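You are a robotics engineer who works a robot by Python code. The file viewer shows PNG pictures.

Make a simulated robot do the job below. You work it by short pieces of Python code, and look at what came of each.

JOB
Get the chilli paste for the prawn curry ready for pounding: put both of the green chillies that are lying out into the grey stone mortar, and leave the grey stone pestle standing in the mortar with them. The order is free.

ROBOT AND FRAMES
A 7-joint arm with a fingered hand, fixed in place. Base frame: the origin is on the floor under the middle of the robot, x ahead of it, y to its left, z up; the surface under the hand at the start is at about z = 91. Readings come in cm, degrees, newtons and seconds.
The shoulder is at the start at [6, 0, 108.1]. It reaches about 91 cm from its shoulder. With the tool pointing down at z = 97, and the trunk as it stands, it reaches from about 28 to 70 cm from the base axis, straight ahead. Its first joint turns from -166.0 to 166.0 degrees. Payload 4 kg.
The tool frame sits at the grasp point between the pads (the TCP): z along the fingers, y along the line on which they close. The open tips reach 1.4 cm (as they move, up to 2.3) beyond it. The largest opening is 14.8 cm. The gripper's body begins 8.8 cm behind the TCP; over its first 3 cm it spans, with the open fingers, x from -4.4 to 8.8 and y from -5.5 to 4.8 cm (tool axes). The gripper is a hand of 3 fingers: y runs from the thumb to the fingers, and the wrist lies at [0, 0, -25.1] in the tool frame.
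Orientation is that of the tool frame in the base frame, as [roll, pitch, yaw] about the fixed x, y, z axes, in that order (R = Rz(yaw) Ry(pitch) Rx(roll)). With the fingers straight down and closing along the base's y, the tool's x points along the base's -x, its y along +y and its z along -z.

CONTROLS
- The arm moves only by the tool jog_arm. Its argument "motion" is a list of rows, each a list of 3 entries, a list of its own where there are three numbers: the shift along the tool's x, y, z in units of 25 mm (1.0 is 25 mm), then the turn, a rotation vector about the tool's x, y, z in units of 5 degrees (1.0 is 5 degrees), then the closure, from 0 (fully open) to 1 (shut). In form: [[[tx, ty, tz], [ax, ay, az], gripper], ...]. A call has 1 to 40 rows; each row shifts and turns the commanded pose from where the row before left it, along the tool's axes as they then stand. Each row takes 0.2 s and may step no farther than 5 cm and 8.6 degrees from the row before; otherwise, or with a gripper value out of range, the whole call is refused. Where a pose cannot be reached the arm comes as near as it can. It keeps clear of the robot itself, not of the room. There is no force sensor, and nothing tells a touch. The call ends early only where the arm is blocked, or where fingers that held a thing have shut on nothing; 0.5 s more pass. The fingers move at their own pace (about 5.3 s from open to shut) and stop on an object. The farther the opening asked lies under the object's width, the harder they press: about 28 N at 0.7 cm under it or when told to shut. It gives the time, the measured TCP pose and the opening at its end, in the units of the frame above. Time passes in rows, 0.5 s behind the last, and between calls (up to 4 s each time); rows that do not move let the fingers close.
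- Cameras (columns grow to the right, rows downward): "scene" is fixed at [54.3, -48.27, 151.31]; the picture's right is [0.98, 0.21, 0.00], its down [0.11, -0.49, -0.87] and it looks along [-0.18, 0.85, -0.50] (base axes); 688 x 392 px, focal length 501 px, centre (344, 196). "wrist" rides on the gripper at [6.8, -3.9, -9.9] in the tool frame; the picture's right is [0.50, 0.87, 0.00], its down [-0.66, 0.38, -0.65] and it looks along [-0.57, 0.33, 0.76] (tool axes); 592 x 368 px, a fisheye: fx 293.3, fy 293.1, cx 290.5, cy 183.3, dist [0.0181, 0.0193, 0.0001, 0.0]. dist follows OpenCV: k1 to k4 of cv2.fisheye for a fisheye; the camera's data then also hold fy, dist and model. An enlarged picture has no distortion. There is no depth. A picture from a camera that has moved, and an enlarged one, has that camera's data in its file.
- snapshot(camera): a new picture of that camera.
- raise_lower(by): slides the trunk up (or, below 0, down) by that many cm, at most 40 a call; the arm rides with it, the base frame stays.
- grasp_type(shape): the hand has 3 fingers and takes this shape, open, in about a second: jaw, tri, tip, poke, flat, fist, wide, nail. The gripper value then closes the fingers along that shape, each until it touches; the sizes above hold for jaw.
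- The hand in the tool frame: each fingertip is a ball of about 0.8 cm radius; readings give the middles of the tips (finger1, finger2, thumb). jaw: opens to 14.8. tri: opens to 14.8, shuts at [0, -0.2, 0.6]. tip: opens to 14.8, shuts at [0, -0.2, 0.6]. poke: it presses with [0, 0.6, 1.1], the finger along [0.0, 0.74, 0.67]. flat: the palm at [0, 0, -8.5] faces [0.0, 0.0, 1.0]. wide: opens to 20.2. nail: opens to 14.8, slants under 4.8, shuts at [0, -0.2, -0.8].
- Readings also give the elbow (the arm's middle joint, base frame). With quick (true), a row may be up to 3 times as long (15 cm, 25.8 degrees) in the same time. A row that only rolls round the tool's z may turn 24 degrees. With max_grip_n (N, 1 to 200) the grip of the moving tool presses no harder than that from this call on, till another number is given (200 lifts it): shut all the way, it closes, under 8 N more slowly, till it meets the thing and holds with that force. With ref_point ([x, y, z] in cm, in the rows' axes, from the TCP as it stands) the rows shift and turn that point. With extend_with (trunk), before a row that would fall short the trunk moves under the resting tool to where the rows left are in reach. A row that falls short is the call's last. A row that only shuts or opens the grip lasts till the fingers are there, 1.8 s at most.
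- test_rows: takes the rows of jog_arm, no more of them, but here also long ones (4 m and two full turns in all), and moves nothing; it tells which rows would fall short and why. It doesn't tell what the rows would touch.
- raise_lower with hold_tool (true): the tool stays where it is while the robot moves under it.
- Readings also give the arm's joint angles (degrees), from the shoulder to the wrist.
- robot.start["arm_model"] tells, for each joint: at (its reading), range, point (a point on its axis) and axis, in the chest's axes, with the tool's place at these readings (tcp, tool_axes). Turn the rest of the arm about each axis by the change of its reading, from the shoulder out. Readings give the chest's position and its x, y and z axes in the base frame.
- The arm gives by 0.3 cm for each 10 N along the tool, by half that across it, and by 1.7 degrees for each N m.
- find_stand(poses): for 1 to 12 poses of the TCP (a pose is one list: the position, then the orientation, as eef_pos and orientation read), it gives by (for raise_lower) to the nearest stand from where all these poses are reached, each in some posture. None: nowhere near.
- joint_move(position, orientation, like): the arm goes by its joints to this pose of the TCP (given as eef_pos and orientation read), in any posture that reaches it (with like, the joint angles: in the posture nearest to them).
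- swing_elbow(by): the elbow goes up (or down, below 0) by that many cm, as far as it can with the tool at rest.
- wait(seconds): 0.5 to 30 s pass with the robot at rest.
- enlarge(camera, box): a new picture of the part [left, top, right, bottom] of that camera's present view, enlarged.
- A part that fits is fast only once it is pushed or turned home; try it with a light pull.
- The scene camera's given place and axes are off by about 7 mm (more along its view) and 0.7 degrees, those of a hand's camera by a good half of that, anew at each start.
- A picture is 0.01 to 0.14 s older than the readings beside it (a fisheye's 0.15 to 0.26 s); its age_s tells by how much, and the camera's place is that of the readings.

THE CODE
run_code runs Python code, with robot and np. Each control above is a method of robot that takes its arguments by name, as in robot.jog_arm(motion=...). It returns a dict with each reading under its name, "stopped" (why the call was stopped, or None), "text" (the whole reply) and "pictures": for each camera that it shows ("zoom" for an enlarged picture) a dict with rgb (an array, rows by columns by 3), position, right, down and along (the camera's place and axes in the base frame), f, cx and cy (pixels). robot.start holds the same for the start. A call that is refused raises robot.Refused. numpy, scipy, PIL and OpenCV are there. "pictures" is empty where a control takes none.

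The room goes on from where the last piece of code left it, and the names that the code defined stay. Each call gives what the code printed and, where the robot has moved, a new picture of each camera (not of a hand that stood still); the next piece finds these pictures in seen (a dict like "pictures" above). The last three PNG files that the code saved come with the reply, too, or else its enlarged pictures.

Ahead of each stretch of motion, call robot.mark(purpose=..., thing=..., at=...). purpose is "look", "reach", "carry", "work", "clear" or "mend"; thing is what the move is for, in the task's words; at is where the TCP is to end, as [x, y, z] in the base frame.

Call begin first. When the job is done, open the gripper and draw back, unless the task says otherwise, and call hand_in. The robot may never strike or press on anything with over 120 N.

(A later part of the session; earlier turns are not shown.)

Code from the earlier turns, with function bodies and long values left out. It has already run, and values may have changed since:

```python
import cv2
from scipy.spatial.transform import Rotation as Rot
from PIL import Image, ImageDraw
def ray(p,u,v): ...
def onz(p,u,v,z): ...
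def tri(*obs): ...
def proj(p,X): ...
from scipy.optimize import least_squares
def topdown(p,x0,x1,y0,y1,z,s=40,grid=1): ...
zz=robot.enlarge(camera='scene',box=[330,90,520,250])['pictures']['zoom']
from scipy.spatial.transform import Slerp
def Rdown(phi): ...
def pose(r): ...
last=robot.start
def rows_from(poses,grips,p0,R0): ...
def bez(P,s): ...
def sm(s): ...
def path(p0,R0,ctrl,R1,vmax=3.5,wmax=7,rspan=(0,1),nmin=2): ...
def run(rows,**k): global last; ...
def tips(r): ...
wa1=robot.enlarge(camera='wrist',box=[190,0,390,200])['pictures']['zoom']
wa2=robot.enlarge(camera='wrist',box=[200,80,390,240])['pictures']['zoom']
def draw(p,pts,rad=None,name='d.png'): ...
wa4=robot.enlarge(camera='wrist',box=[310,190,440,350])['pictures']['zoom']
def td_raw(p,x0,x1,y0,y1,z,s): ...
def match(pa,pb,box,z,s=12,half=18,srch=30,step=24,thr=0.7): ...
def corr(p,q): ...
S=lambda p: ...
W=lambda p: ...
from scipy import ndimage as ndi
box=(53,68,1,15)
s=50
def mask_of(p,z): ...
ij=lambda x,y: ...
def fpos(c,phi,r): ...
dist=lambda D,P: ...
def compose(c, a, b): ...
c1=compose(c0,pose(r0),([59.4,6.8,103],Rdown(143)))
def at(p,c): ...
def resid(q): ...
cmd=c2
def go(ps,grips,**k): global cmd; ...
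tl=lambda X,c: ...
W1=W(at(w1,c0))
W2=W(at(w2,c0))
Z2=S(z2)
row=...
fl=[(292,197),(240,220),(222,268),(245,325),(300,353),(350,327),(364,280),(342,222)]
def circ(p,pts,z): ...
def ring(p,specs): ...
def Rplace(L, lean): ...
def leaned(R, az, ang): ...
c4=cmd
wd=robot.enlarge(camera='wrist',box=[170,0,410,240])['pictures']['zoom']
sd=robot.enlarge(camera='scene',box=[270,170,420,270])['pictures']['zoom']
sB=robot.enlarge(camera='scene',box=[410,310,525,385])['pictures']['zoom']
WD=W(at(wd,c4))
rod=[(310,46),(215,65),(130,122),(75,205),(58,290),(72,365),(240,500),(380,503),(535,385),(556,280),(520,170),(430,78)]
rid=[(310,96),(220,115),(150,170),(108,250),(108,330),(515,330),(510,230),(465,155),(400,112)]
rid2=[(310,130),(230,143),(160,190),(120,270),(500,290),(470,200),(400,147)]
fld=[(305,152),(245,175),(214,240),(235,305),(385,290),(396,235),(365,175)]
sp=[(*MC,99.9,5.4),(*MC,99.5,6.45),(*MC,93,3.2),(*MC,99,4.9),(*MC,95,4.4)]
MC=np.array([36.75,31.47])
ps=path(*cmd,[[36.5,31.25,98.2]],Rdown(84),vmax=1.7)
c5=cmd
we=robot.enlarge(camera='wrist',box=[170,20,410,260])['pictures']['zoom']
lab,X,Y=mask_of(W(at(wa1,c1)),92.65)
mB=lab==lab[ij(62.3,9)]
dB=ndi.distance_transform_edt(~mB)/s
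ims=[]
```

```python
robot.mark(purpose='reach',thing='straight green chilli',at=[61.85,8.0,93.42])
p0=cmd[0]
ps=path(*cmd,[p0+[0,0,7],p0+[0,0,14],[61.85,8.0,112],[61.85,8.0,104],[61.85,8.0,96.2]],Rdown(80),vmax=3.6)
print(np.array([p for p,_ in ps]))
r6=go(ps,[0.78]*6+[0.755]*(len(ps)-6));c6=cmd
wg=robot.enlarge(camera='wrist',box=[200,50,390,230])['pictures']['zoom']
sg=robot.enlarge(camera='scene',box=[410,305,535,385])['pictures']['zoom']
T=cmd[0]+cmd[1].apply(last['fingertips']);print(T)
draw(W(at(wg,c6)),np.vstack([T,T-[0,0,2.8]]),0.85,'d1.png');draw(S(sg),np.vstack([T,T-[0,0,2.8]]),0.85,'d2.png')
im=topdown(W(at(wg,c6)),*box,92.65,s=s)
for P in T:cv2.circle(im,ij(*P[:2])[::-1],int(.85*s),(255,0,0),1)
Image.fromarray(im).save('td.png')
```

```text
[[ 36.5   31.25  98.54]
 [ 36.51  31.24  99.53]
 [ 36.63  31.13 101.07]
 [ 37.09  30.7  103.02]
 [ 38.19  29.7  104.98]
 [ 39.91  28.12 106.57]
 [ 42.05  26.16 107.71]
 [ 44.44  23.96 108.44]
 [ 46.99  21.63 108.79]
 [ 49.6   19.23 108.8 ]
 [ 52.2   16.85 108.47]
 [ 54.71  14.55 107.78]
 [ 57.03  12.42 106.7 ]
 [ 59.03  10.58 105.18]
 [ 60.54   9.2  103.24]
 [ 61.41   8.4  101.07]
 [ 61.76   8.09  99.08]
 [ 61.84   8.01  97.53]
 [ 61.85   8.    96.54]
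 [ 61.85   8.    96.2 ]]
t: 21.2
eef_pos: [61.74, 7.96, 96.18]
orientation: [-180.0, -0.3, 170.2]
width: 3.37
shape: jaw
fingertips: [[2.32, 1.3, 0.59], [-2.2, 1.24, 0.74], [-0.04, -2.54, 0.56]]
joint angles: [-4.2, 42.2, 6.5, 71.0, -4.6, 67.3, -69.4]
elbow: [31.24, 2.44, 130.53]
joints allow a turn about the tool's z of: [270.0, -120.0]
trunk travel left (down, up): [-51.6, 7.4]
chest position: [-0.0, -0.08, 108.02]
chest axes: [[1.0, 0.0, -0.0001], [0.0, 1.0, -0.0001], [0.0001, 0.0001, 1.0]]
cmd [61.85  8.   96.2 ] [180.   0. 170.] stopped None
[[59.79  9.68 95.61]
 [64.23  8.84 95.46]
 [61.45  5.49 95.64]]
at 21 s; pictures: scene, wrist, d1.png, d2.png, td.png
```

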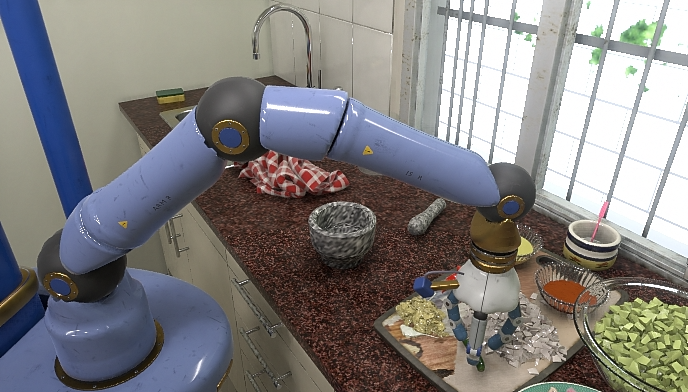

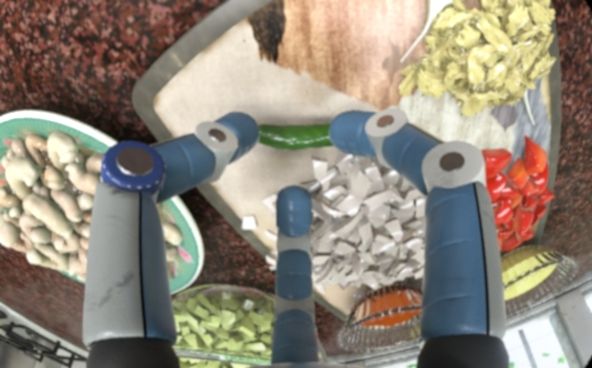

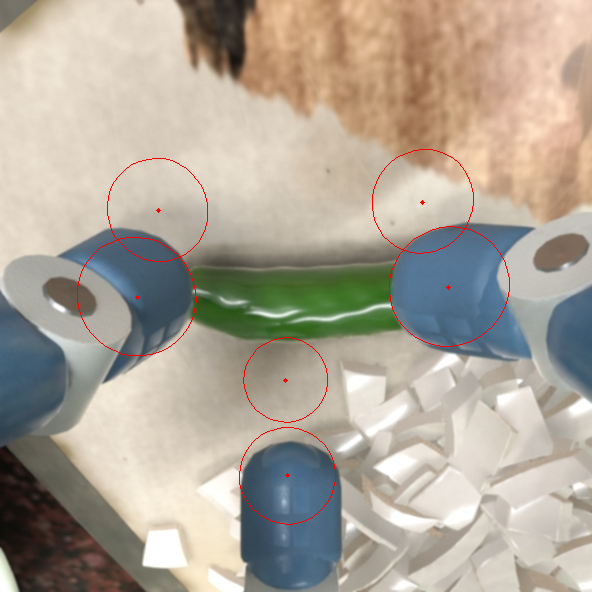

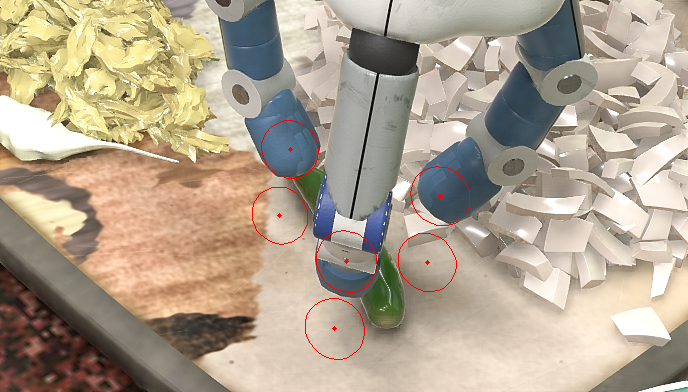

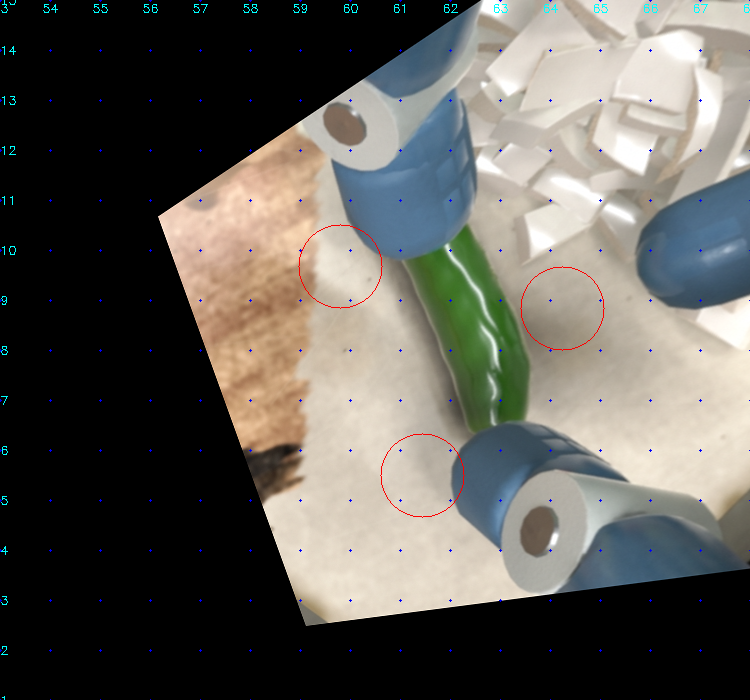

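```python
robot.mark(purpose='reach',thing='straight green chilli',at=[62.03,8.03,93.42])
ps=path(*cmd,[[62.03,8.03,95],[62.03,8.03,93.42]],Rdown(80),vmax=1.1)
r7=go(ps+[ps[-1]]*3,[0.755]*(len(ps)+1)+[1,1],max_grip_n=6);c7=cmd
wh=robot.enlarge(camera='wrist',box=[200,50,390,230])['pictures']['zoom']
sh=robot.enlarge(camera='scene',box=[410,305,535,385])['pictures']['zoom']
```

```text
t: 24.5
eef_pos: [61.9, 7.94, 93.49]
orientation: [179.9, 0.0, 170.0]
width: 1.27
shape: jaw
fingertips: [[0.57, 0.02, 0.37], [-1.7, 0.8, 0.62], [-0.02, -1.08, 0.29]]
joint angles: [-4.3, 43.9, 6.4, 72.9, -4.8, 63.5, -68.9]
elbow: [32.0, 2.13, 129.97]
joints allow a turn about the tool's z of: [270.0, -130.0]
trunk travel left (down, up): [-51.6, 7.4]
chest position: [-0.01, -0.08, 108.02]
chest axes: [[1.0, -0.0001, 0.0], [0.0001, 1.0, -0.0001], [0.0, 0.0001, 1.0]]
cmd [62.03  8.03 93.42] [180.   0. 170.] stopped None
at 25 s; pictures: scene, wrist, 058_zoom.png, 059_zoom.png
```

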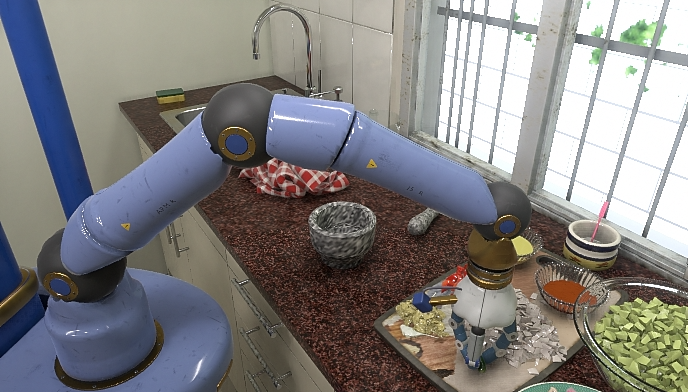

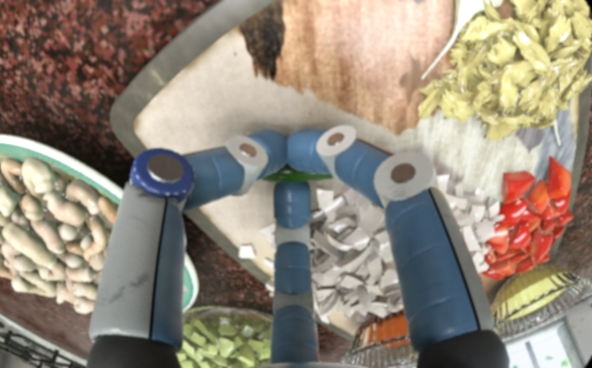

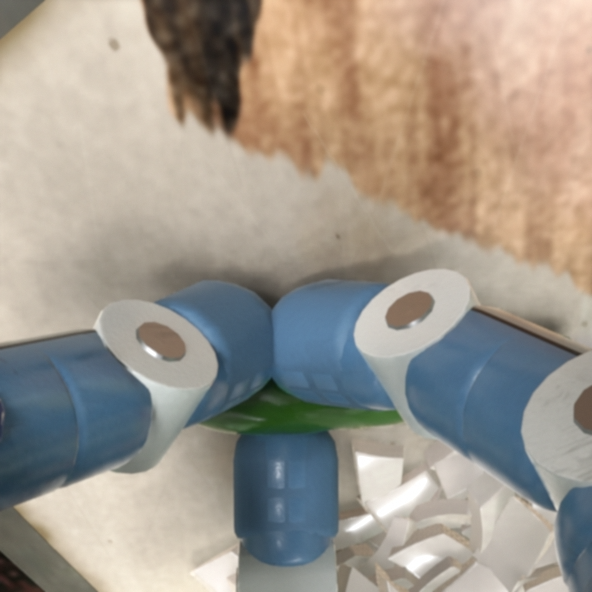

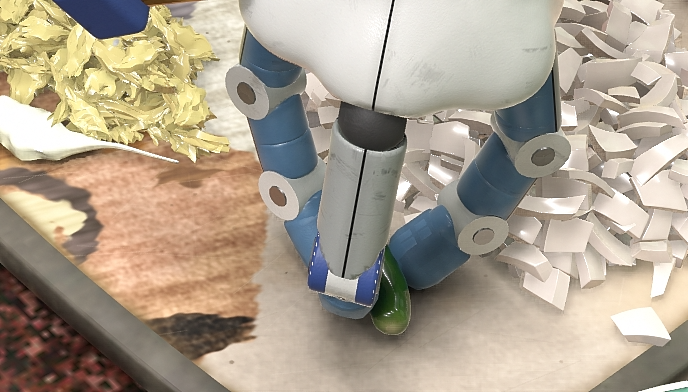

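```python
prof=np.array([(0,93.2),(3.2,93.3),(4.45,95.4),(4.9,97.8),(5.02,99.4),(5.4,99.9),(6.15,99.9),(6.5,99.4),(6.4,96.5),(5.6,94),(4.1,92.2),(4.3,90.85),(0,90.85)])
from matplotlib.path import Path as MP
```

```text
Traceback (most recent call last):
  File "code24", line 3, in <module>
    from matplotlib.path import Path as MP
ModuleNotFoundError: No module named 'matplotlib'
at 25 s; pictures: none, as the robot has not moved
```

```python
cont=(prof*100).astype(np.float32).reshape(-1,1,2)
def dmort(P):
    P=np.atleast_2d(P);r=np.linalg.norm(P[:,:2]-MC,axis=1)
    return np.array([-cv2.pointPolygonTest(cont,(float(a*100),float(b*100)),True)/100 for a,b in zip(r,P[:,2])])
def hand_spheres(rs):
    out=[]
    for az,r in zip((30,150,270),rs):
        u=np.array([np.cos(np.radians(az)),np.sin(np.radians(az)),0]);z=np.array([0,0,1.])
        I=lambda v:np.interp(r,[0.8,2.1,2.9,4.5,8.2],v)
        J=[r*u+.6*z,I([2.4,3.27,3.75,5.0,8.0])*u+I([-.82,-1.25,-1.45,-1.5,-1.55])*z,I([3.96,5.04,5.56,6.3,7])*u+I([-3.73,-4.25,-4.45,-4.7,-4.8])*z,4*u-9*z]
        for a,b in zip(J[:-1],J[1:]):
            for t in np.linspace(0,1,6):out.append([*(a+(b-a)*t),0.92])
        out+= [[*J[1],1.15],[*J[2],1.45]]
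    for az in range(0,360,20):
        u=np.array([np.cos(np.radians(az)),np.sin(np.radians(az))]);out+=[[*(3.7*u),-10.2,1.4],[*(3.3*u),-12,1.4],[*(2.6*u),-17,1.4],[*(2.8*u),-21,1.4]]
    out+=[[7.2,-4.1,-10.4,2.2],[0,0,-25.1,4.5]]
    return np.array(out)
def clear(c,sp): 
    d=dmort(c[0]+c[1].apply(sp[:,:3]))-sp[:,3];return round(float(d.min()),2)
Bp=np.array([[62.95,6.7,92.65,.55],[62.75,7.8,92.65,.68],[62.3,9,92.65,.68],[61.6,10.4,92.65,.68],[60.8,11.6,92.65,.5],[60.25,12.25,92.6,.22]]);Bp[:,:3]=tl(Bp[:,:3],c7)
for phi,az,ang,off in [(-25,60,12,(-.7,-1.0,98.9)),(-25,70,15,(-.9,-1.2,98.9)),(-20,70,15,(-.8,-1.4,99.1)),(-20,70,12,(-.7,-1.3,99.3)),(-25,60,0,(-.6,-.8,99.5))]:
    c=(np.r_[MC,0]+off,leaned(Rdown(phi),az,ang))
    print(phi,az,ang,off,clear(c,hand_spheres([.8,1.9,1.1])),clear(c,hand_spheres([2.3]*3)),clear(c,Bp),(c[0]+c[1].apply(Bp[[0,2,5],:3])).round(1).tolist())
H,e1=tri((Z2,507,183),(W2,207,220),(W(at(wa4,c1)),270,364));E,e2=tri((Z2,602,92),(W2,396,406),(W(at(wa4,c1)),177,453));print(H,e1,E,e2)
Image.fromarray(topdown(W2,45,61,39,58,92.5,s=40)).save('td.png')
```

```text
-25 60 12 (-0.7, -1.0, 98.9) 0.49 0.4 0.84 [[34.5, 29.8, 98.4], [36.8, 29.8, 98.1], [40.5, 30.9, 97.5]]
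-25 70 15 (-0.9, -1.2, 98.9) 0.52 0.16 0.98 [[34.3, 29.6, 98.4], [36.7, 29.6, 98.2], [40.3, 30.6, 97.6]]
-20 70 15 (-0.8, -1.4, 99.1) 0.46 0.21 1.01 [[34.4, 29.2, 98.7], [36.8, 29.5, 98.4], [40.3, 30.8, 97.7]]
-20 70 12 (-0.7, -1.3, 99.3) 0.56 0.31 0.97 [[34.5, 29.4, 98.8], [36.9, 29.6, 98.6], [40.4, 31.0, 98.0]]
-25 60 0 (-0.6, -0.8, 99.5) 0.49 0.36 0.8 [[34.6, 30.1, 98.7], [37.0, 30.2, 98.7], [40.7, 31.3, 98.7]]
[50.36 42.44 92.86] [0.04, 0.09, 0.05] [54.79 54.17 92.37] [0.17, 0.04, 0.2]
at 25 s; pictures: td.png
```

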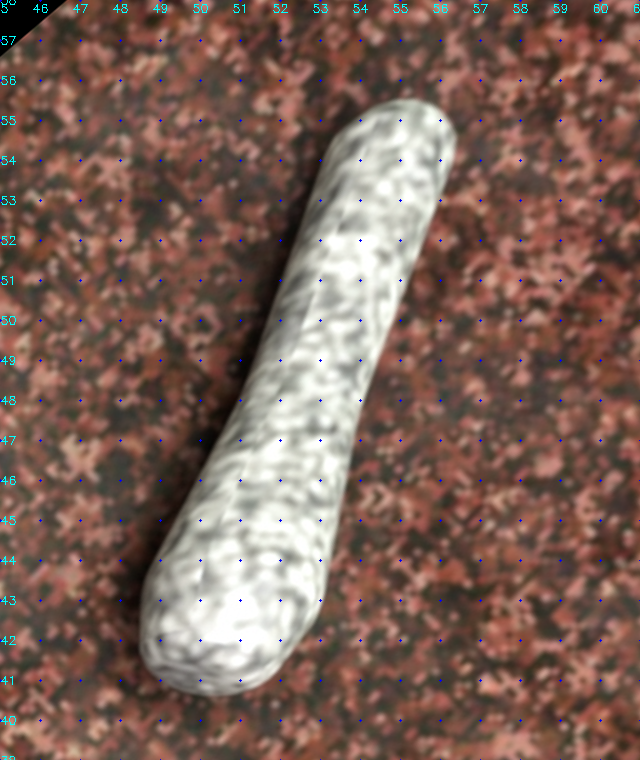

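```python
Rb=leaned(Rdown(-22),65,13);Pb=np.r_[MC,0]+[-.7,-1.25,99.2]
print(clear((Pb,Rb),hand_spheres([2.3]*3)))
robot.mark(purpose='carry',thing='straight green chilli',at=Pb.tolist())
p0=cmd[0]
ps=path(*cmd,[p0+[0,0,9],p0+[0,0,15],Pb+[1,-1,12.5],Pb+[0,0.2,5]],Rb,vmax=3.2,wmax=8.2,rspan=(0.17,1))
print(len(ps),robot.test_rows(motion=rows_from(ps,[1]*len(ps),*cmd))['text'],min(clear(c,Bp) for c in ps))
r8=go(ps,1);c8=cmd
wi=robot.enlarge(camera='wrist',box=[170,0,410,240])['pictures']['zoom']
si=robot.enlarge(camera='scene',box=[270,170,420,270])['pictures']['zoom']
sB2=robot.enlarge(camera='scene',box=[360,200,688,392])['pictures']['zoom']
```

```text
0.31
23 every row is in reach
fingertips at the last pose, as now bent (base frame): [[36.2, 30.9, 103.8], [36.2, 28.4, 104.1], [34.9, 30.7, 103.9]] 3.13
t: 29.5
eef_pos: [35.98, 30.42, 104.38]
orientation: [-179.1, 12.9, 68.2]
width: 1.26
shape: jaw
fingertips: [[0.57, 0.02, 0.37], [-1.7, 0.8, 0.62], [-0.02, -1.08, 0.29]]
joint angles: [-49.1, 23.5, -2.2, 88.7, -2.9, 80.2, 69.7]
elbow: [16.94, 12.64, 137.51]
joints allow a turn about the tool's z of: [110.0, -290.0]
trunk travel left (down, up): [-51.6, 7.4]
chest position: [0.01, -0.07, 108.02]
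chest axes: [[1.0, 0.0, -0.0002], [0.0, 1.0, -0.0002], [0.0002, 0.0002, 1.0]]
cmd [ 36.05  30.42 104.2 ] [-179.31   12.98   68.08] stopped None
at 30 s; pictures: scene, wrist, 063_zoom.png, 064_zoom.png, 065_zoom.png
```

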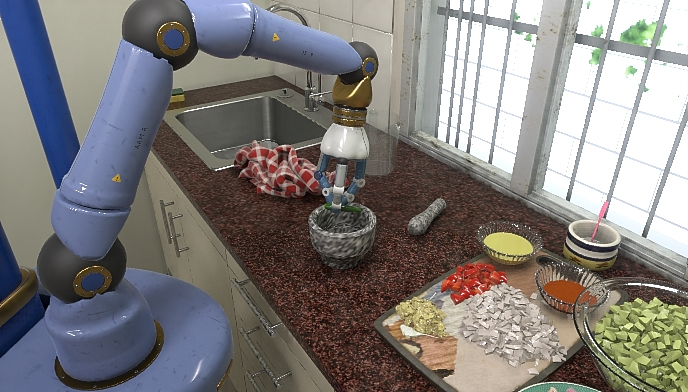

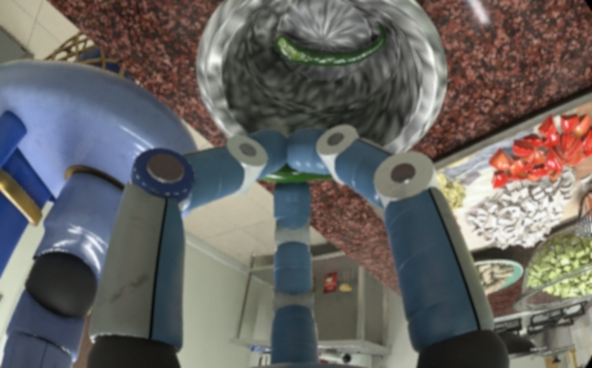

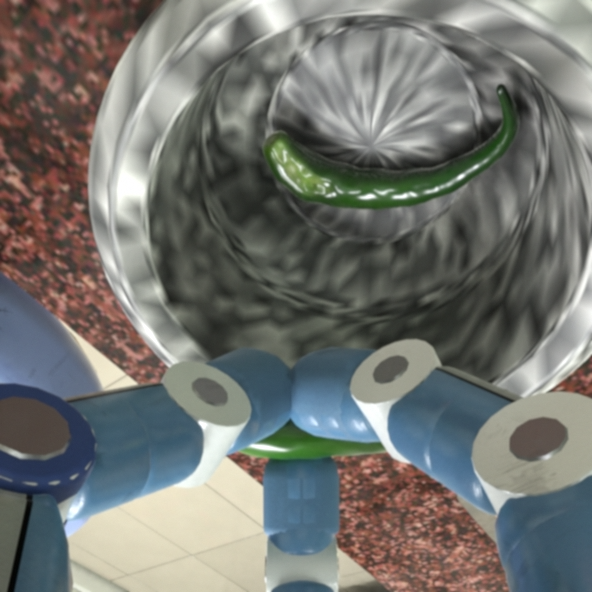

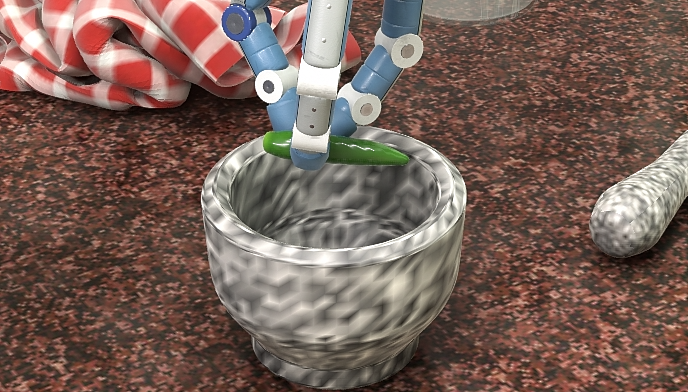

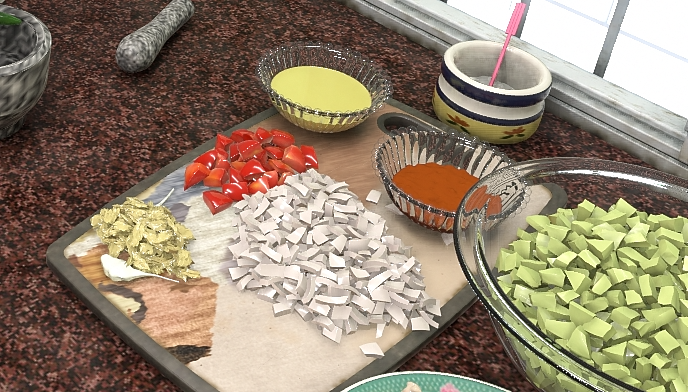

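```python
WI=W(at(wi,c8));WE=W(at(we,c5))
print('floor',tri((W1,293,279),(WD,305,250),(WI,371,150),(WE,311,272)))
print(proj(S(si),c8[0]+c8[1].apply(Bp[:,:3])))
robot.mark(purpose='carry',thing='straight green chilli',at=Pb.tolist())
ps=path(*cmd,[Pb],Rb,vmax=1.6)
r9=go(ps+[ps[-1]]*2,[1]*(len(ps)+1)+[0.79]);c9=cmd
wj=robot.enlarge(camera='wrist',box=[170,0,410,240])['pictures']['zoom']
sj=robot.enlarge(camera='scene',box=[270,170,420,270])['pictures']['zoom']
```

```text
floor (array([36.68, 31.49, 93.66]), [0.1, 0.07, 0.16, 0.13])
[[278.43 136.25]
 [301.18 141.01]
 [328.08 144.89]
 [360.91 148.42]
 [390.54 150.27]
 [407.25 151.58]]
t: 32.0
eef_pos: [35.87, 30.36, 99.4]
orientation: [-179.1, 12.9, 68.3]
width: 3.12
shape: jaw
fingertips: [[2.02, 1.19, 0.59], [-1.88, 1.04, 0.54], [0.01, -2.29, 0.58]]
joint angles: [-49.0, 26.1, -2.0, 93.9, -3.0, 72.4, 70.1]
elbow: [17.98, 13.63, 136.6]
joints allow a turn about the tool's z of: [150.0, -290.0]
trunk travel left (down, up): [-51.6, 7.4]
chest position: [-0.01, -0.04, 108.02]
chest axes: [[1.0, 0.0001, 0.0], [-0.0001, 1.0, -0.0005], [0.0, 0.0005, 1.0]]
cmd [36.05 30.22 99.2 ] [-179.31   12.98   68.08] stopped None
at 32 s; pictures: scene, wrist, 068_zoom.png, 069_zoom.png
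```

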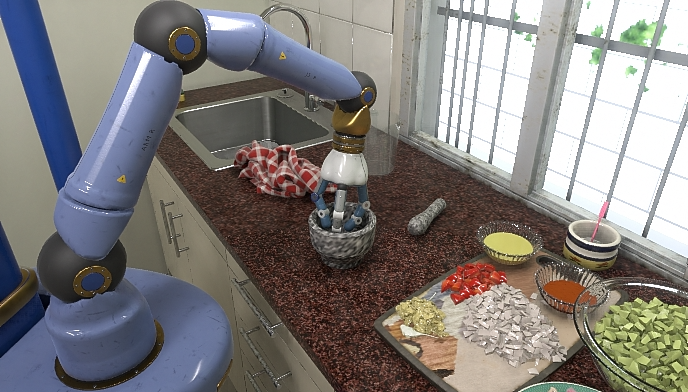

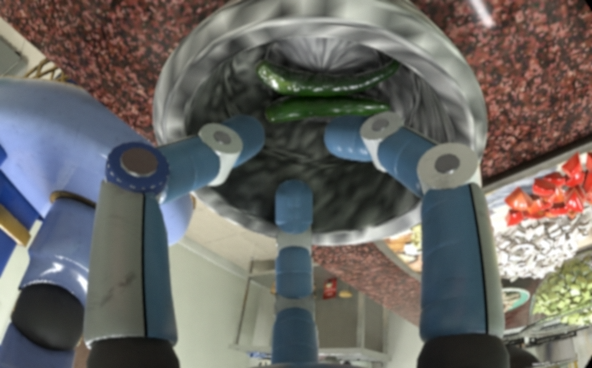

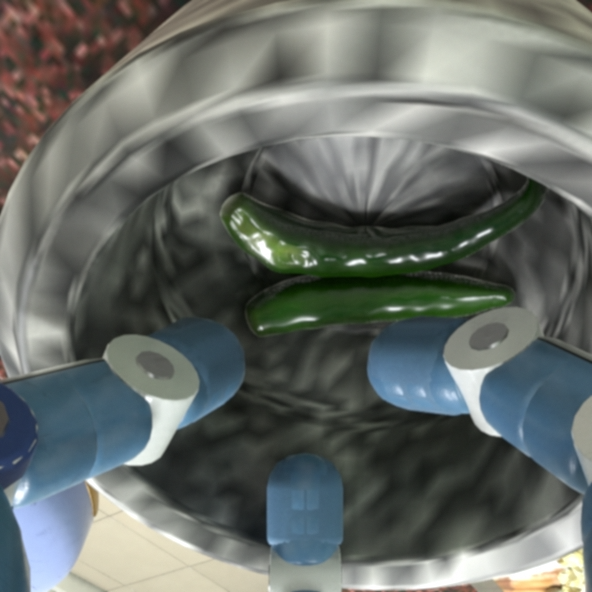

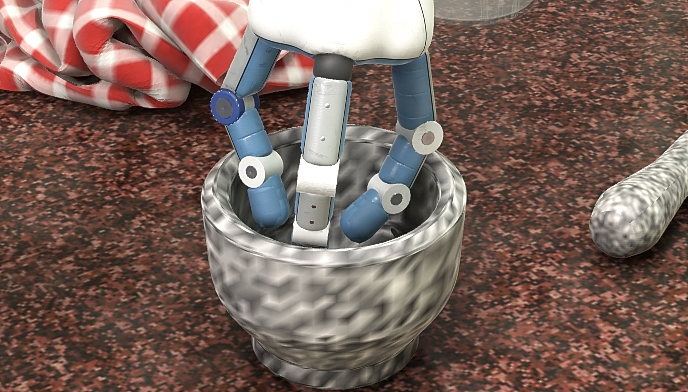

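```python
prof[0,1]=93.62;prof[1,1]=93.68;prof[2]=(4.4,95.7);cont=(prof*100).astype(np.float32).reshape(-1,1,2);MC=np.array([36.72,31.48])
# pestle as spheres along its axis (s from the head's tip)
PS=np.array([[2.0,2.0],[2.6,2.05],[3.5,2.0],[4.5,1.88],[5.5,1.72],[6.5,1.55],[7.5,1.42],[8.5,1.38],[10,1.38],[12,1.42],[13.9,1.42]])
PS=np.stack([np.linspace(2,13.9,40),np.interp(np.linspace(2,13.9,40),*PS.T)],1)
Hc=np.array([50.5,42.6,92.88]);Ec=np.array([54.8,54.0,92.3]);ax=(Ec-Hc)/np.linalg.norm(Ec-Hc);print(np.linalg.norm(Ec-Hc),np.degrees(np.arctan2(ax[1],ax[0])))
def pest(Hc,ax): return np.c_[Hc+np.outer(PS[:,0]-2,ax),PS[:,1]]
def drawsp(p,sp,name):
    im=np.ascontiguousarray(p['rgb']).copy();m=np.zeros(im.shape[:2],np.uint8)
    for *X_,rad in sp:
        X_=np.array(X_);d=X_-p['position'];d/=np.linalg.norm(d);a=np.cross(d,[0.1,0.3,1]);a/=np.linalg.norm(a);b=np.cross(d,a)
        cv2.fillPoly(m,[np.round(proj(p,np.array([X_+rad*(np.cos(t)*a+np.sin(t)*b) for t in np.linspace(0,6.283,40)]))).astype(np.int32)],1)
    cv2.drawContours(im,cv2.findContours(m,cv2.RETR_LIST,cv2.CHAIN_APPROX_NONE)[0],-1,(255,0,0),1);Image.fromarray(im).save(name)
drawsp(Z2,pest(Hc,ax),'d1.png');drawsp(W2,pest(Hc,ax),'d2.png')
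def grasp(Hc,ax,sg,lean=15):
    az=np.degrees(np.arctan2(ax[1],ax[0]));R=leaned(Rdown(az-90),az+150,lean)
    return Hc+(sg-2)*ax-R.apply([0,-1.3,0.45]),R
def place(Ht,at_,L,lean,off,roll,zh=95.68):
    u=np.array([np.cos(np.radians(L)),np.sin(np.radians(L)),0]);a=np.sin(np.radians(lean))*u+[0,0,np.cos(np.radians(lean))]
    n=np.cos(np.radians(lean))*u-[0,0,np.sin(np.radians(lean))];n=Rot.from_rotvec(np.radians(roll)*a).apply(n)
    nt=np.array([0,0,1.])-at_*at_[2];nt/=np.linalg.norm(nt)
    R=Rot.from_matrix(np.stack([a,n,np.cross(a,n)],1)@np.stack([at_,nt,np.cross(at_,nt)],0))
    return np.r_[MC,zh]+off*u-R.apply(Ht),R
for sg in (10.5,11,11.5,12):
    G=grasp(Hc,ax,sg);Ht=tl(Hc,G);at_=G[1].inv().apply(ax)
    for roll in (-20,0,20):
        c=place(Ht,at_,105,25,1.6,roll)
        print(sg,roll,c[0],c[1].apply([0,0,-25.1]),clear(c,hand_spheres([.8,.8,4])),clear(c,hand_spheres([3,3,3])),clear(c,hand_spheres([4.3]*3)),clear(c,pest(Ht,at_)[10:]))
```

```text
12.197803080883046 69.33387656904675
10.5 -20 [ 36.63  35.97 103.61] [ -1.92 -24.79   3.46] 0.08 0.08 -0.53 0.01
10.5 0 [ 36.75  36.4  103.43] [  6.41 -23.92   4.08] 0.14 -0.46 -1.21 0.01
10.5 20 [ 36.7   36.83 103.23] [ 14.05 -20.51   3.46] -0.55 -1.5 -1.79 0.01
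11 -20 [ 36.57  36.18 104.06] [ -1.92 -24.79   3.46] 0.53 0.53 -0.22 0.01
11 0 [ 36.69  36.6  103.88] [  6.41 -23.92   4.08] 0.59 -0.37 -0.8 0.01
11 20 [ 36.65  37.03 103.68] [ 14.05 -20.51   3.46] -0.34 -1.51 -1.79 0.01
11.5 -20 [ 36.52  36.38 104.51] [ -1.92 -24.79   3.46] 0.98 0.98 0.21 0.01
11.5 0 [ 36.64  36.81 104.34] [  6.41 -23.92   4.08] 1.04 -0.14 -0.66 0.01
11.5 20 [ 36.59  37.24 104.14] [ 14.05 -20.51   3.46] -0.09 -1.43 -1.8 0.01
12 -20 [ 36.47  36.59 104.97] [ -1.92 -24.79   3.46] 1.44 1.43 0.66 0.01
12 0 [ 36.58  37.01 104.79] [  6.41 -23.92   4.08] 1.43 0.13 -0.4 0.01
12 20 [ 36.54  37.44 104.59] [ 14.05 -20.51   3.46] 0.24 -1.21 -1.71 0.01
at 32 s; pictures: d1.png, d2.png
```

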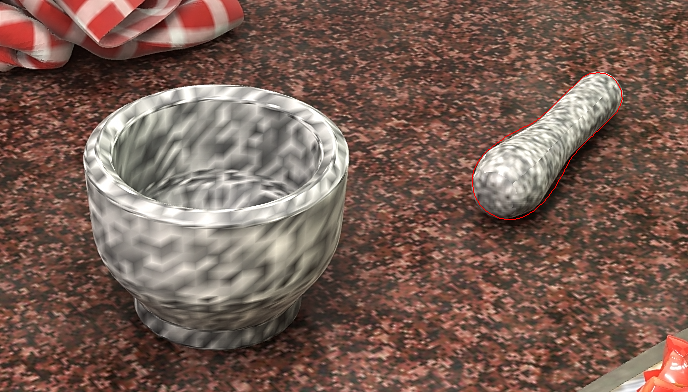

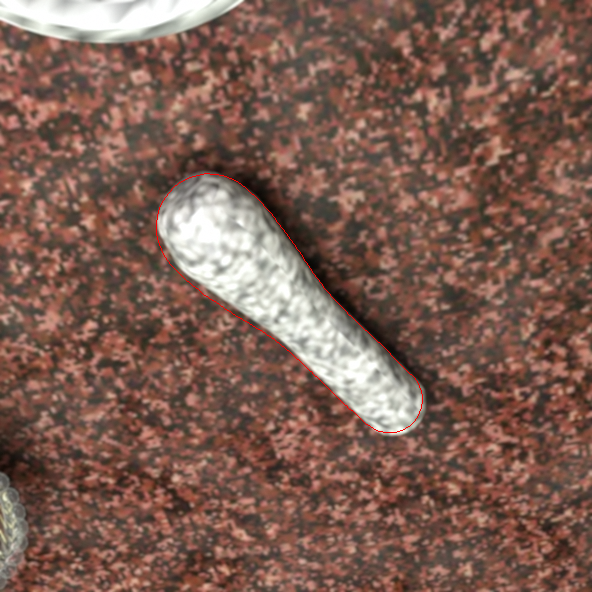

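```python
Hc=np.array([50.55,42.66,92.85]);Ec=np.array([54.9,54.08,92.3]);ax=(Ec-Hc)/np.linalg.norm(Ec-Hc)
PS[:,1]=np.interp(PS[:,0],[2,2.6,3.5,4.5,5.5,6.5,7.5,8.5,10,12,13.9],[1.97,1.97,1.88,1.76,1.62,1.48,1.34,1.32,1.35,1.4,1.42])
G=grasp(Hc,ax,11.5,16);print(G[0],G[1].as_euler('xyz',degrees=True),np.linalg.norm(G[0]+G[1].apply([0,0,-25.1])-[6,0,108]))
pre=G[0]+G[1].apply([0,0,-5])
p0=cmd[0]
ps=path(*cmd,[p0+[0.3,0.6,7],p0+[1,2,12],G[0]+G[1].apply([0,0,-16]),pre],G[1],vmax=3.3,rspan=(0.15,0.85))
gr=[0.79]*4+[0.51]*(len(ps)-4)
print(len(ps),[clear(c,hand_spheres([2.3 if i<4 else 4.4]*3)) for i,c in enumerate(ps)])
Ht=tl(Hc,G);at_=G[1].inv().apply(ax);c=place(Ht,at_,105,25,1.6,-20)
print(robot.test_rows(motion=rows_from(ps+[G,(c[0]+[0,0,9],c[1]),c],gr+[1]*3,*cmd))['text'])
print((G[0]+G[1].apply(hand_spheres([4.4]*3)[:,:3]))[[0,20,40]])
```

```text
[55.03 50.97 93.03] [171.84 -13.81  70.14] 64.51545912106857
17 [0.43, 0.91, 2.06, 3.69, 3.79, 5.53, 6.08, 6.55, 7.1, 8.38, 9.97, 11.43, 12.08, 12.54, 12.88, 13.06, 13.08]
every row is in reach
fingertips at the last pose, as now bent (base frame): [[37.5, 37.1, 106.6], [37.8, 36.5, 102.8], [34.2, 37.1, 104.3]]
[[58.44 53.75 93.67]
 [55.92 46.79 91.85]
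 [51.11 52.7  91.85]]
at 32 s; pictures: scene, wrist
```

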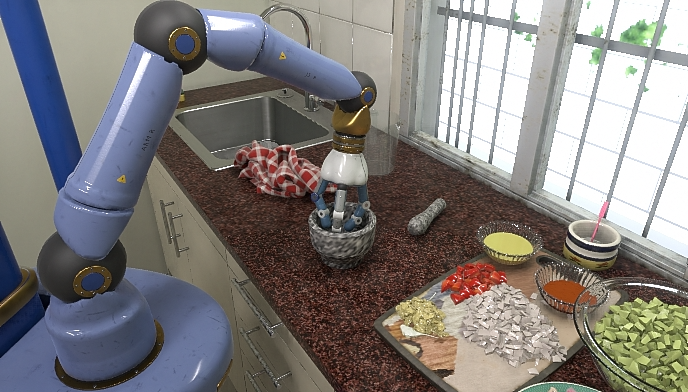

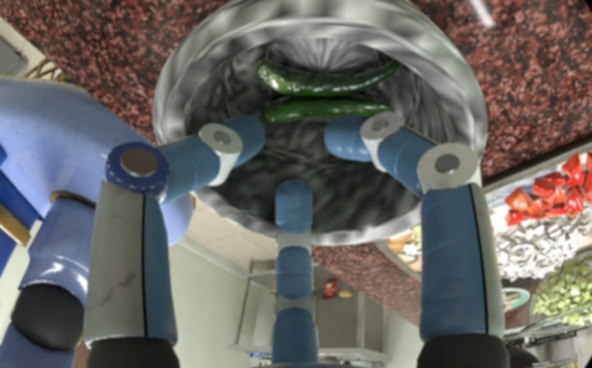

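```python
print('jug',onz(S(zz),222,190,90.85),'sill',onz(S(zz),450,205,90.85),onz(S(zz),600,278,90.85))
robot.mark(purpose='reach',thing='grey stone pestle',at=G[0].tolist())
r10=go(ps,gr);c10=cmd
wk=robot.enlarge(camera='wrist',box=[170,30,410,270])['pictures']['zoom']
sk=robot.enlarge(camera='scene',box=[360,160,510,250])['pictures']['zoom']
T=cmd[0]+cmd[1].apply(last['fingertips']);T2=G[0]+G[1].apply(last['fingertips'])
sp=np.vstack([pest(Hc,ax),np.c_[np.vstack([T,T2]),[.85]*6]])
drawsp(W(at(wk,c10)),sp,'d1.png');drawsp(S(sk),sp,'d2.png')
```

```text
jug [36.78 72.55 90.85] sill [61.32 74.01 90.85] [75.46 61.19 90.85]
t: 35.7
eef_pos: [53.82, 50.27, 97.95]
orientation: [171.8, -14.0, 69.9]
width: 7.19
shape: jaw
fingertips: [[3.76, 2.19, 0.6], [-3.81, 2.11, 0.57], [-0.02, -4.4, 0.59]]
joint angles: [-47.4, 55.9, -0.9, 43.9, -1.6, 64.2, 68.6]
elbow: [26.48, 21.93, 123.82]
joints allow a turn about the tool's z of: [110.0, -250.0]
trunk travel left (down, up): [-51.6, 7.4]
chest position: [-0.0, -0.06, 108.02]
chest axes: [[1.0, 0.0, -0.0001], [0.0, 1.0, -0.0002], [0.0001, 0.0002, 1.0]]
cmd [53.96 50.1  97.84] [171.84 -13.81  70.14] stopped None
at 36 s; pictures: scene, wrist, d1.png, d2.png
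```

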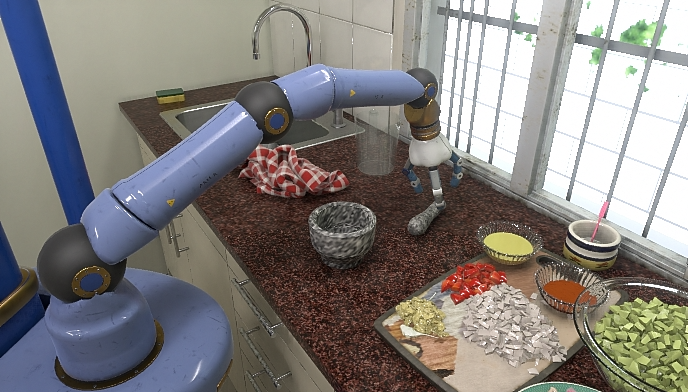

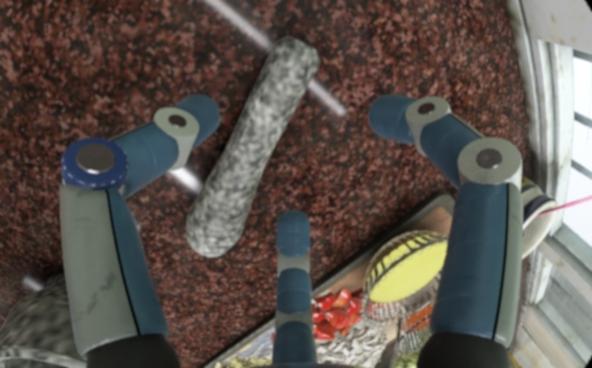

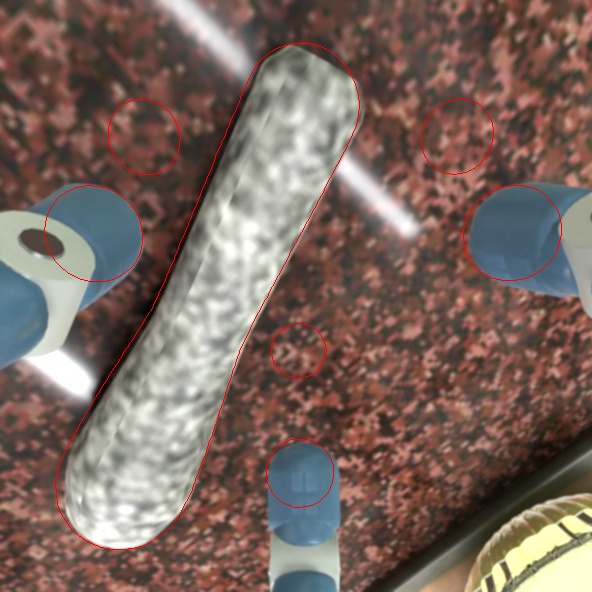

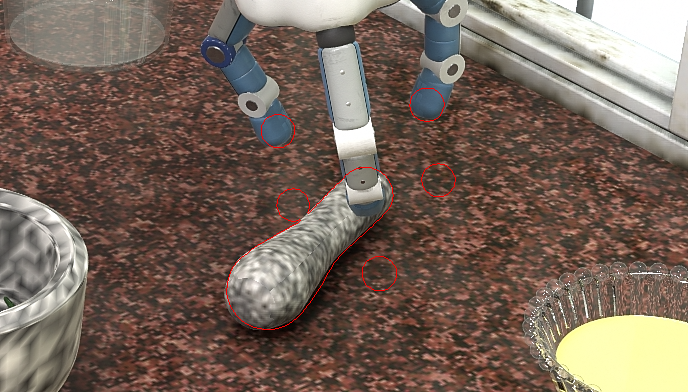

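```python
g=G[0]+[0.03,0,-0.05]
robot.mark(purpose='reach',thing='grey stone pestle',at=g.tolist())
ps=path(*cmd,[g],G[1],vmax=1.5)
r11=go(ps+[ps[-1]]*3,[0.51]*(len(ps)+1)+[1,1],max_grip_n=200);c11=cmd
wl=robot.enlarge(camera='wrist',box=[160,60,420,320])['pictures']['zoom']
sl=robot.enlarge(camera='scene',box=[360,160,510,250])['pictures']['zoom']
T=cmd[0]+cmd[1].apply(last['fingertips']);print(T)
sp=np.vstack([pest(Hc,ax),np.c_[T,[.85]*3]])
drawsp(W(at(wl,c11)),sp,'d1.png');drawsp(S(sl),sp,'d2.png')
```

```text
t: 41.1
eef_pos: [55.09, 50.92, 93.12]
orientation: [171.8, -14.0, 70.0]
width: 3.05
shape: jaw
fingertips: [[0.63, 0.48, 0.3], [-0.51, 0.58, 0.29], [-0.01, -3.14, 0.48]]
joint angles: [-47.1, 61.8, -0.9, 40.9, -1.5, 61.2, 68.4]
elbow: [27.23, 22.89, 121.03]
joints allow a turn about the tool's z of: [110.0, -250.0]
trunk travel left (down, up): [-51.6, 7.4]
chest position: [0.01, -0.06, 108.02]
chest axes: [[1.0, 0.0, -0.0002], [0.0, 1.0, -0.0003], [0.0002, 0.0003, 1.0]]
cmd [55.06 50.97 92.98] [171.84 -13.81  70.14] stopped None
[[55.77 51.42 92.91]
 [55.48 50.34 92.66]
 [52.27 52.2  92.09]]
at 41 s; pictures: scene, wrist, d1.png, d2.png
```

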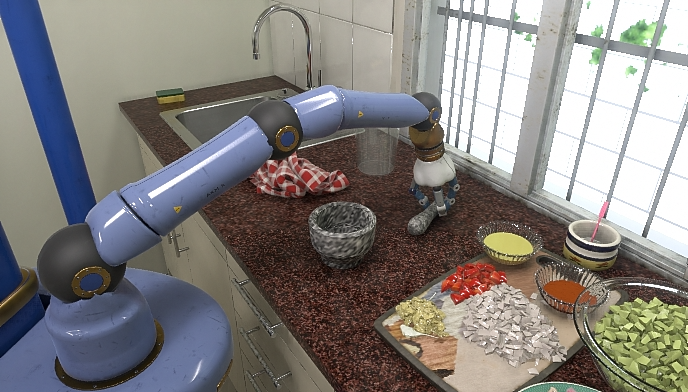

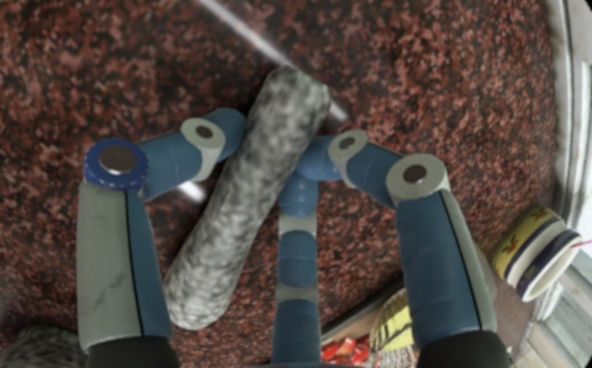

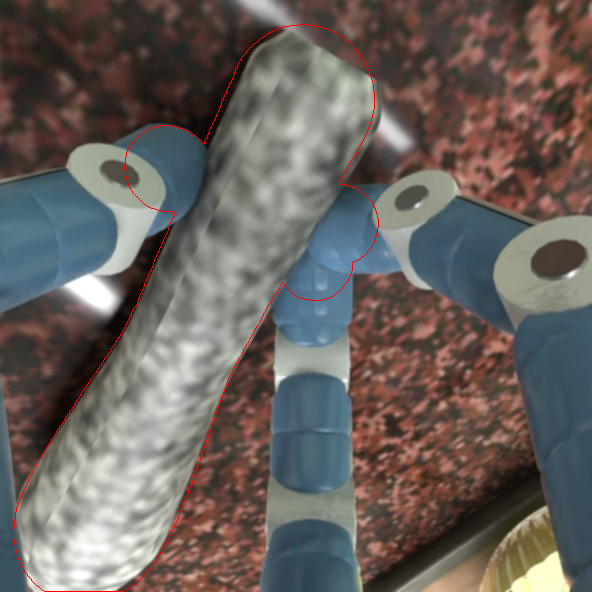

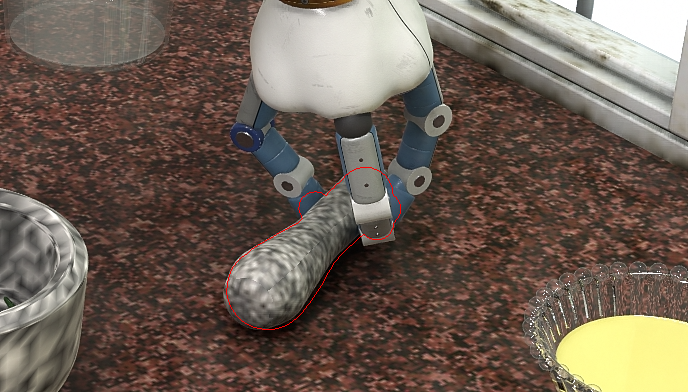

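```python
Ht=tl(Hc,cmd);at_=cmd[1].inv().apply(ax)
cP=place(Ht,at_,105,25,1.6,-20)
robot.mark(purpose='carry',thing='grey stone pestle',at=cP[0].tolist())
def hpath(c,Ht,ctrl,R1,**k):
    ps=path(c[0]+c[1].apply(Ht),c[1],ctrl,R1,**k);return [(p-R.apply(Ht),R) for p,R in ps]
R1=Slerp([0,1],Rot.concatenate([cmd[1],cP[1]]))(0.4)
print(R1.apply(at_),np.degrees((cmd[1].inv()*cP[1]).magnitude()))
ps=hpath(cmd,Ht,[Hc+[-0.2,-0.2,1.8]],R1,vmax=1,wmax=4.5)
print(len(ps),ps[-1][0],robot.test_rows(motion=rows_from(ps,[1]*len(ps),*cmd))['text'])
r12=go(ps,1);c12=cmd
wm=robot.enlarge(camera='wrist',box=[140,40,420,340])['pictures']['zoom']
sm_=robot.enlarge(camera='scene',box=[340,150,510,250])['pictures']['zoom']
sp=pest(cmd[0]+cmd[1].apply(Ht),cmd[1].apply(at_))
drawsp(W(at(wm,cmd)),sp,'d1.png');drawsp(S(sm_),sp,'d2.png')
```

```text
[0.17 0.89 0.42] 73.18091441665565
10 [53.18 50.34 99.04] every row is in reach
fingertips at the last pose, as now bent (base frame): [[53.8, 50.8, 99.4], [53.6, 50.0, 98.6], [50.3, 51.4, 98.5]]
t: 43.6
eef_pos: [53.32, 50.23, 99.12]
orientation: [173.5, -41.6, 79.6]
width: 3.03
shape: jaw
fingertips: [[0.63, 0.41, 0.29], [-0.46, 0.36, 0.42], [-0.05, -3.24, 0.42]]
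joint angles: [-24.1, 42.0, 24.4, 81.6, 13.2, 22.9, 39.7]
elbow: [28.44, 11.57, 130.83]
joints allow a turn about the tool's z of: [160.0, -260.0]
trunk travel left (down, up): [-51.6, 7.4]
chest position: [0.04, -0.07, 108.02]
chest axes: [[1.0, 0.0, -0.0005], [0.0, 1.0, -0.0002], [0.0005, 0.0002, 1.0]]
cmd [53.18 50.34 99.04] [173.58 -41.24  79.52] stopped None
at 44 s; pictures: scene, wrist, d1.png, d2.png
```

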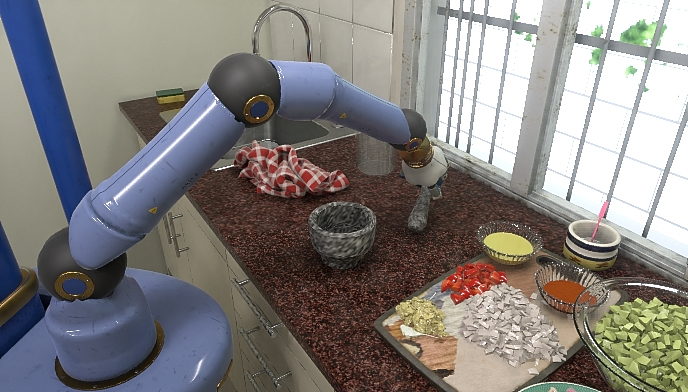

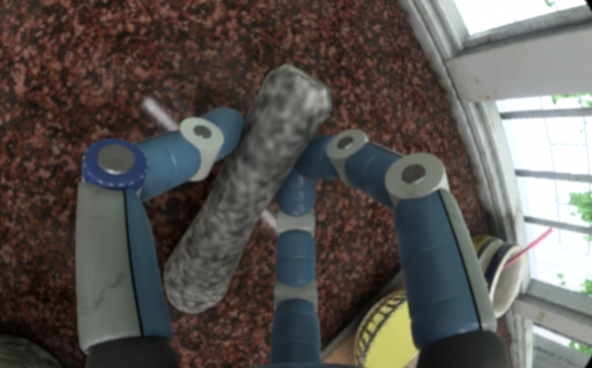

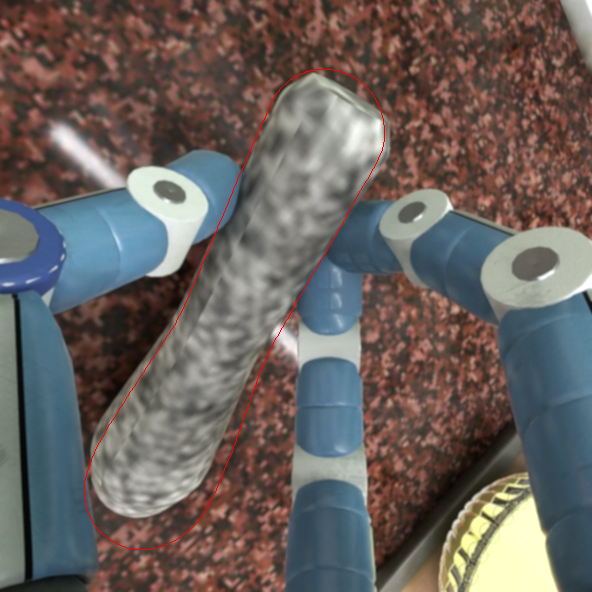

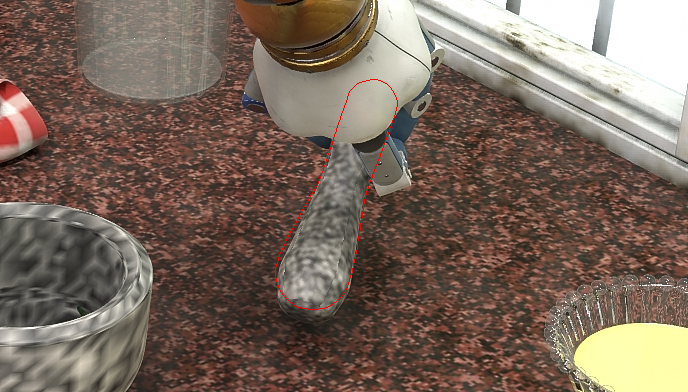

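```python
def fit_pestle(obs,H0,a0):
    def res(q):
        a=a0+np.cross(q[3:],a0);a/=np.linalg.norm(a);sp=pest(q[:3],a);R=[]
        for p,pts in obs:
            for u,v in pts:
                o,d=ray(p,u,v);R.append((np.linalg.norm(np.cross(sp[:,:3]-o,d),axis=1)-sp[:,3]).min())
        return np.r_[R,q[3:]@a0]
    so=least_squares(res,np.r_[H0,0,0,0]);q=so.x;a=a0+np.cross(q[3:],a0);print('res',so.fun);return q[:3],a/np.linalg.norm(a)
sm2=robot.enlarge(camera='scene',box=[365,180,480,245])['pictures']['zoom']
Image.fromarray(sm2['rgb']).save('d0.png')
H2,a2=fit_pestle([(W(at(wm,cmd)),[(262,120),(205,245),(170,320),(110,405),(91,460),(105,503),(138,517),(180,502),(210,468),(245,390),(280,325),(350,215),(383,150)]),(S(sm_),[(277,285),(285,310),(311,321),(338,312),(351,280),(362,215),(300,228),(323,178)])],cmd[0]+cmd[1].apply(Ht),cmd[1].apply(at_))
print(H2,a2,tl(H2,cmd),Ht,cmd[1].inv().apply(a2),at_)
drawsp(W(at(wm,cmd)),pest(H2,a2),'d1.png');drawsp(S(sm2),pest(H2,a2),'d2.png')
```

```text
res [ 0.05  0.05 -0.   -0.   -0.07  0.04  0.04 -0.08 -0.03  0.02  0.07  0.03
 -0.02 -0.05  0.03 -0.05 -0.02 -0.08 -0.05 -0.09 -0.06  0.  ]
[50.41 42.9  93.56] [0.17 0.84 0.52] [-9.49 -1.25 -1.18] [-9.11 -1.1  -2.28] [ 0.99 -0.01  0.17] [ 0.96 -0.02  0.28]
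at 44 s; pictures: d0.png, d1.png, d2.png
```

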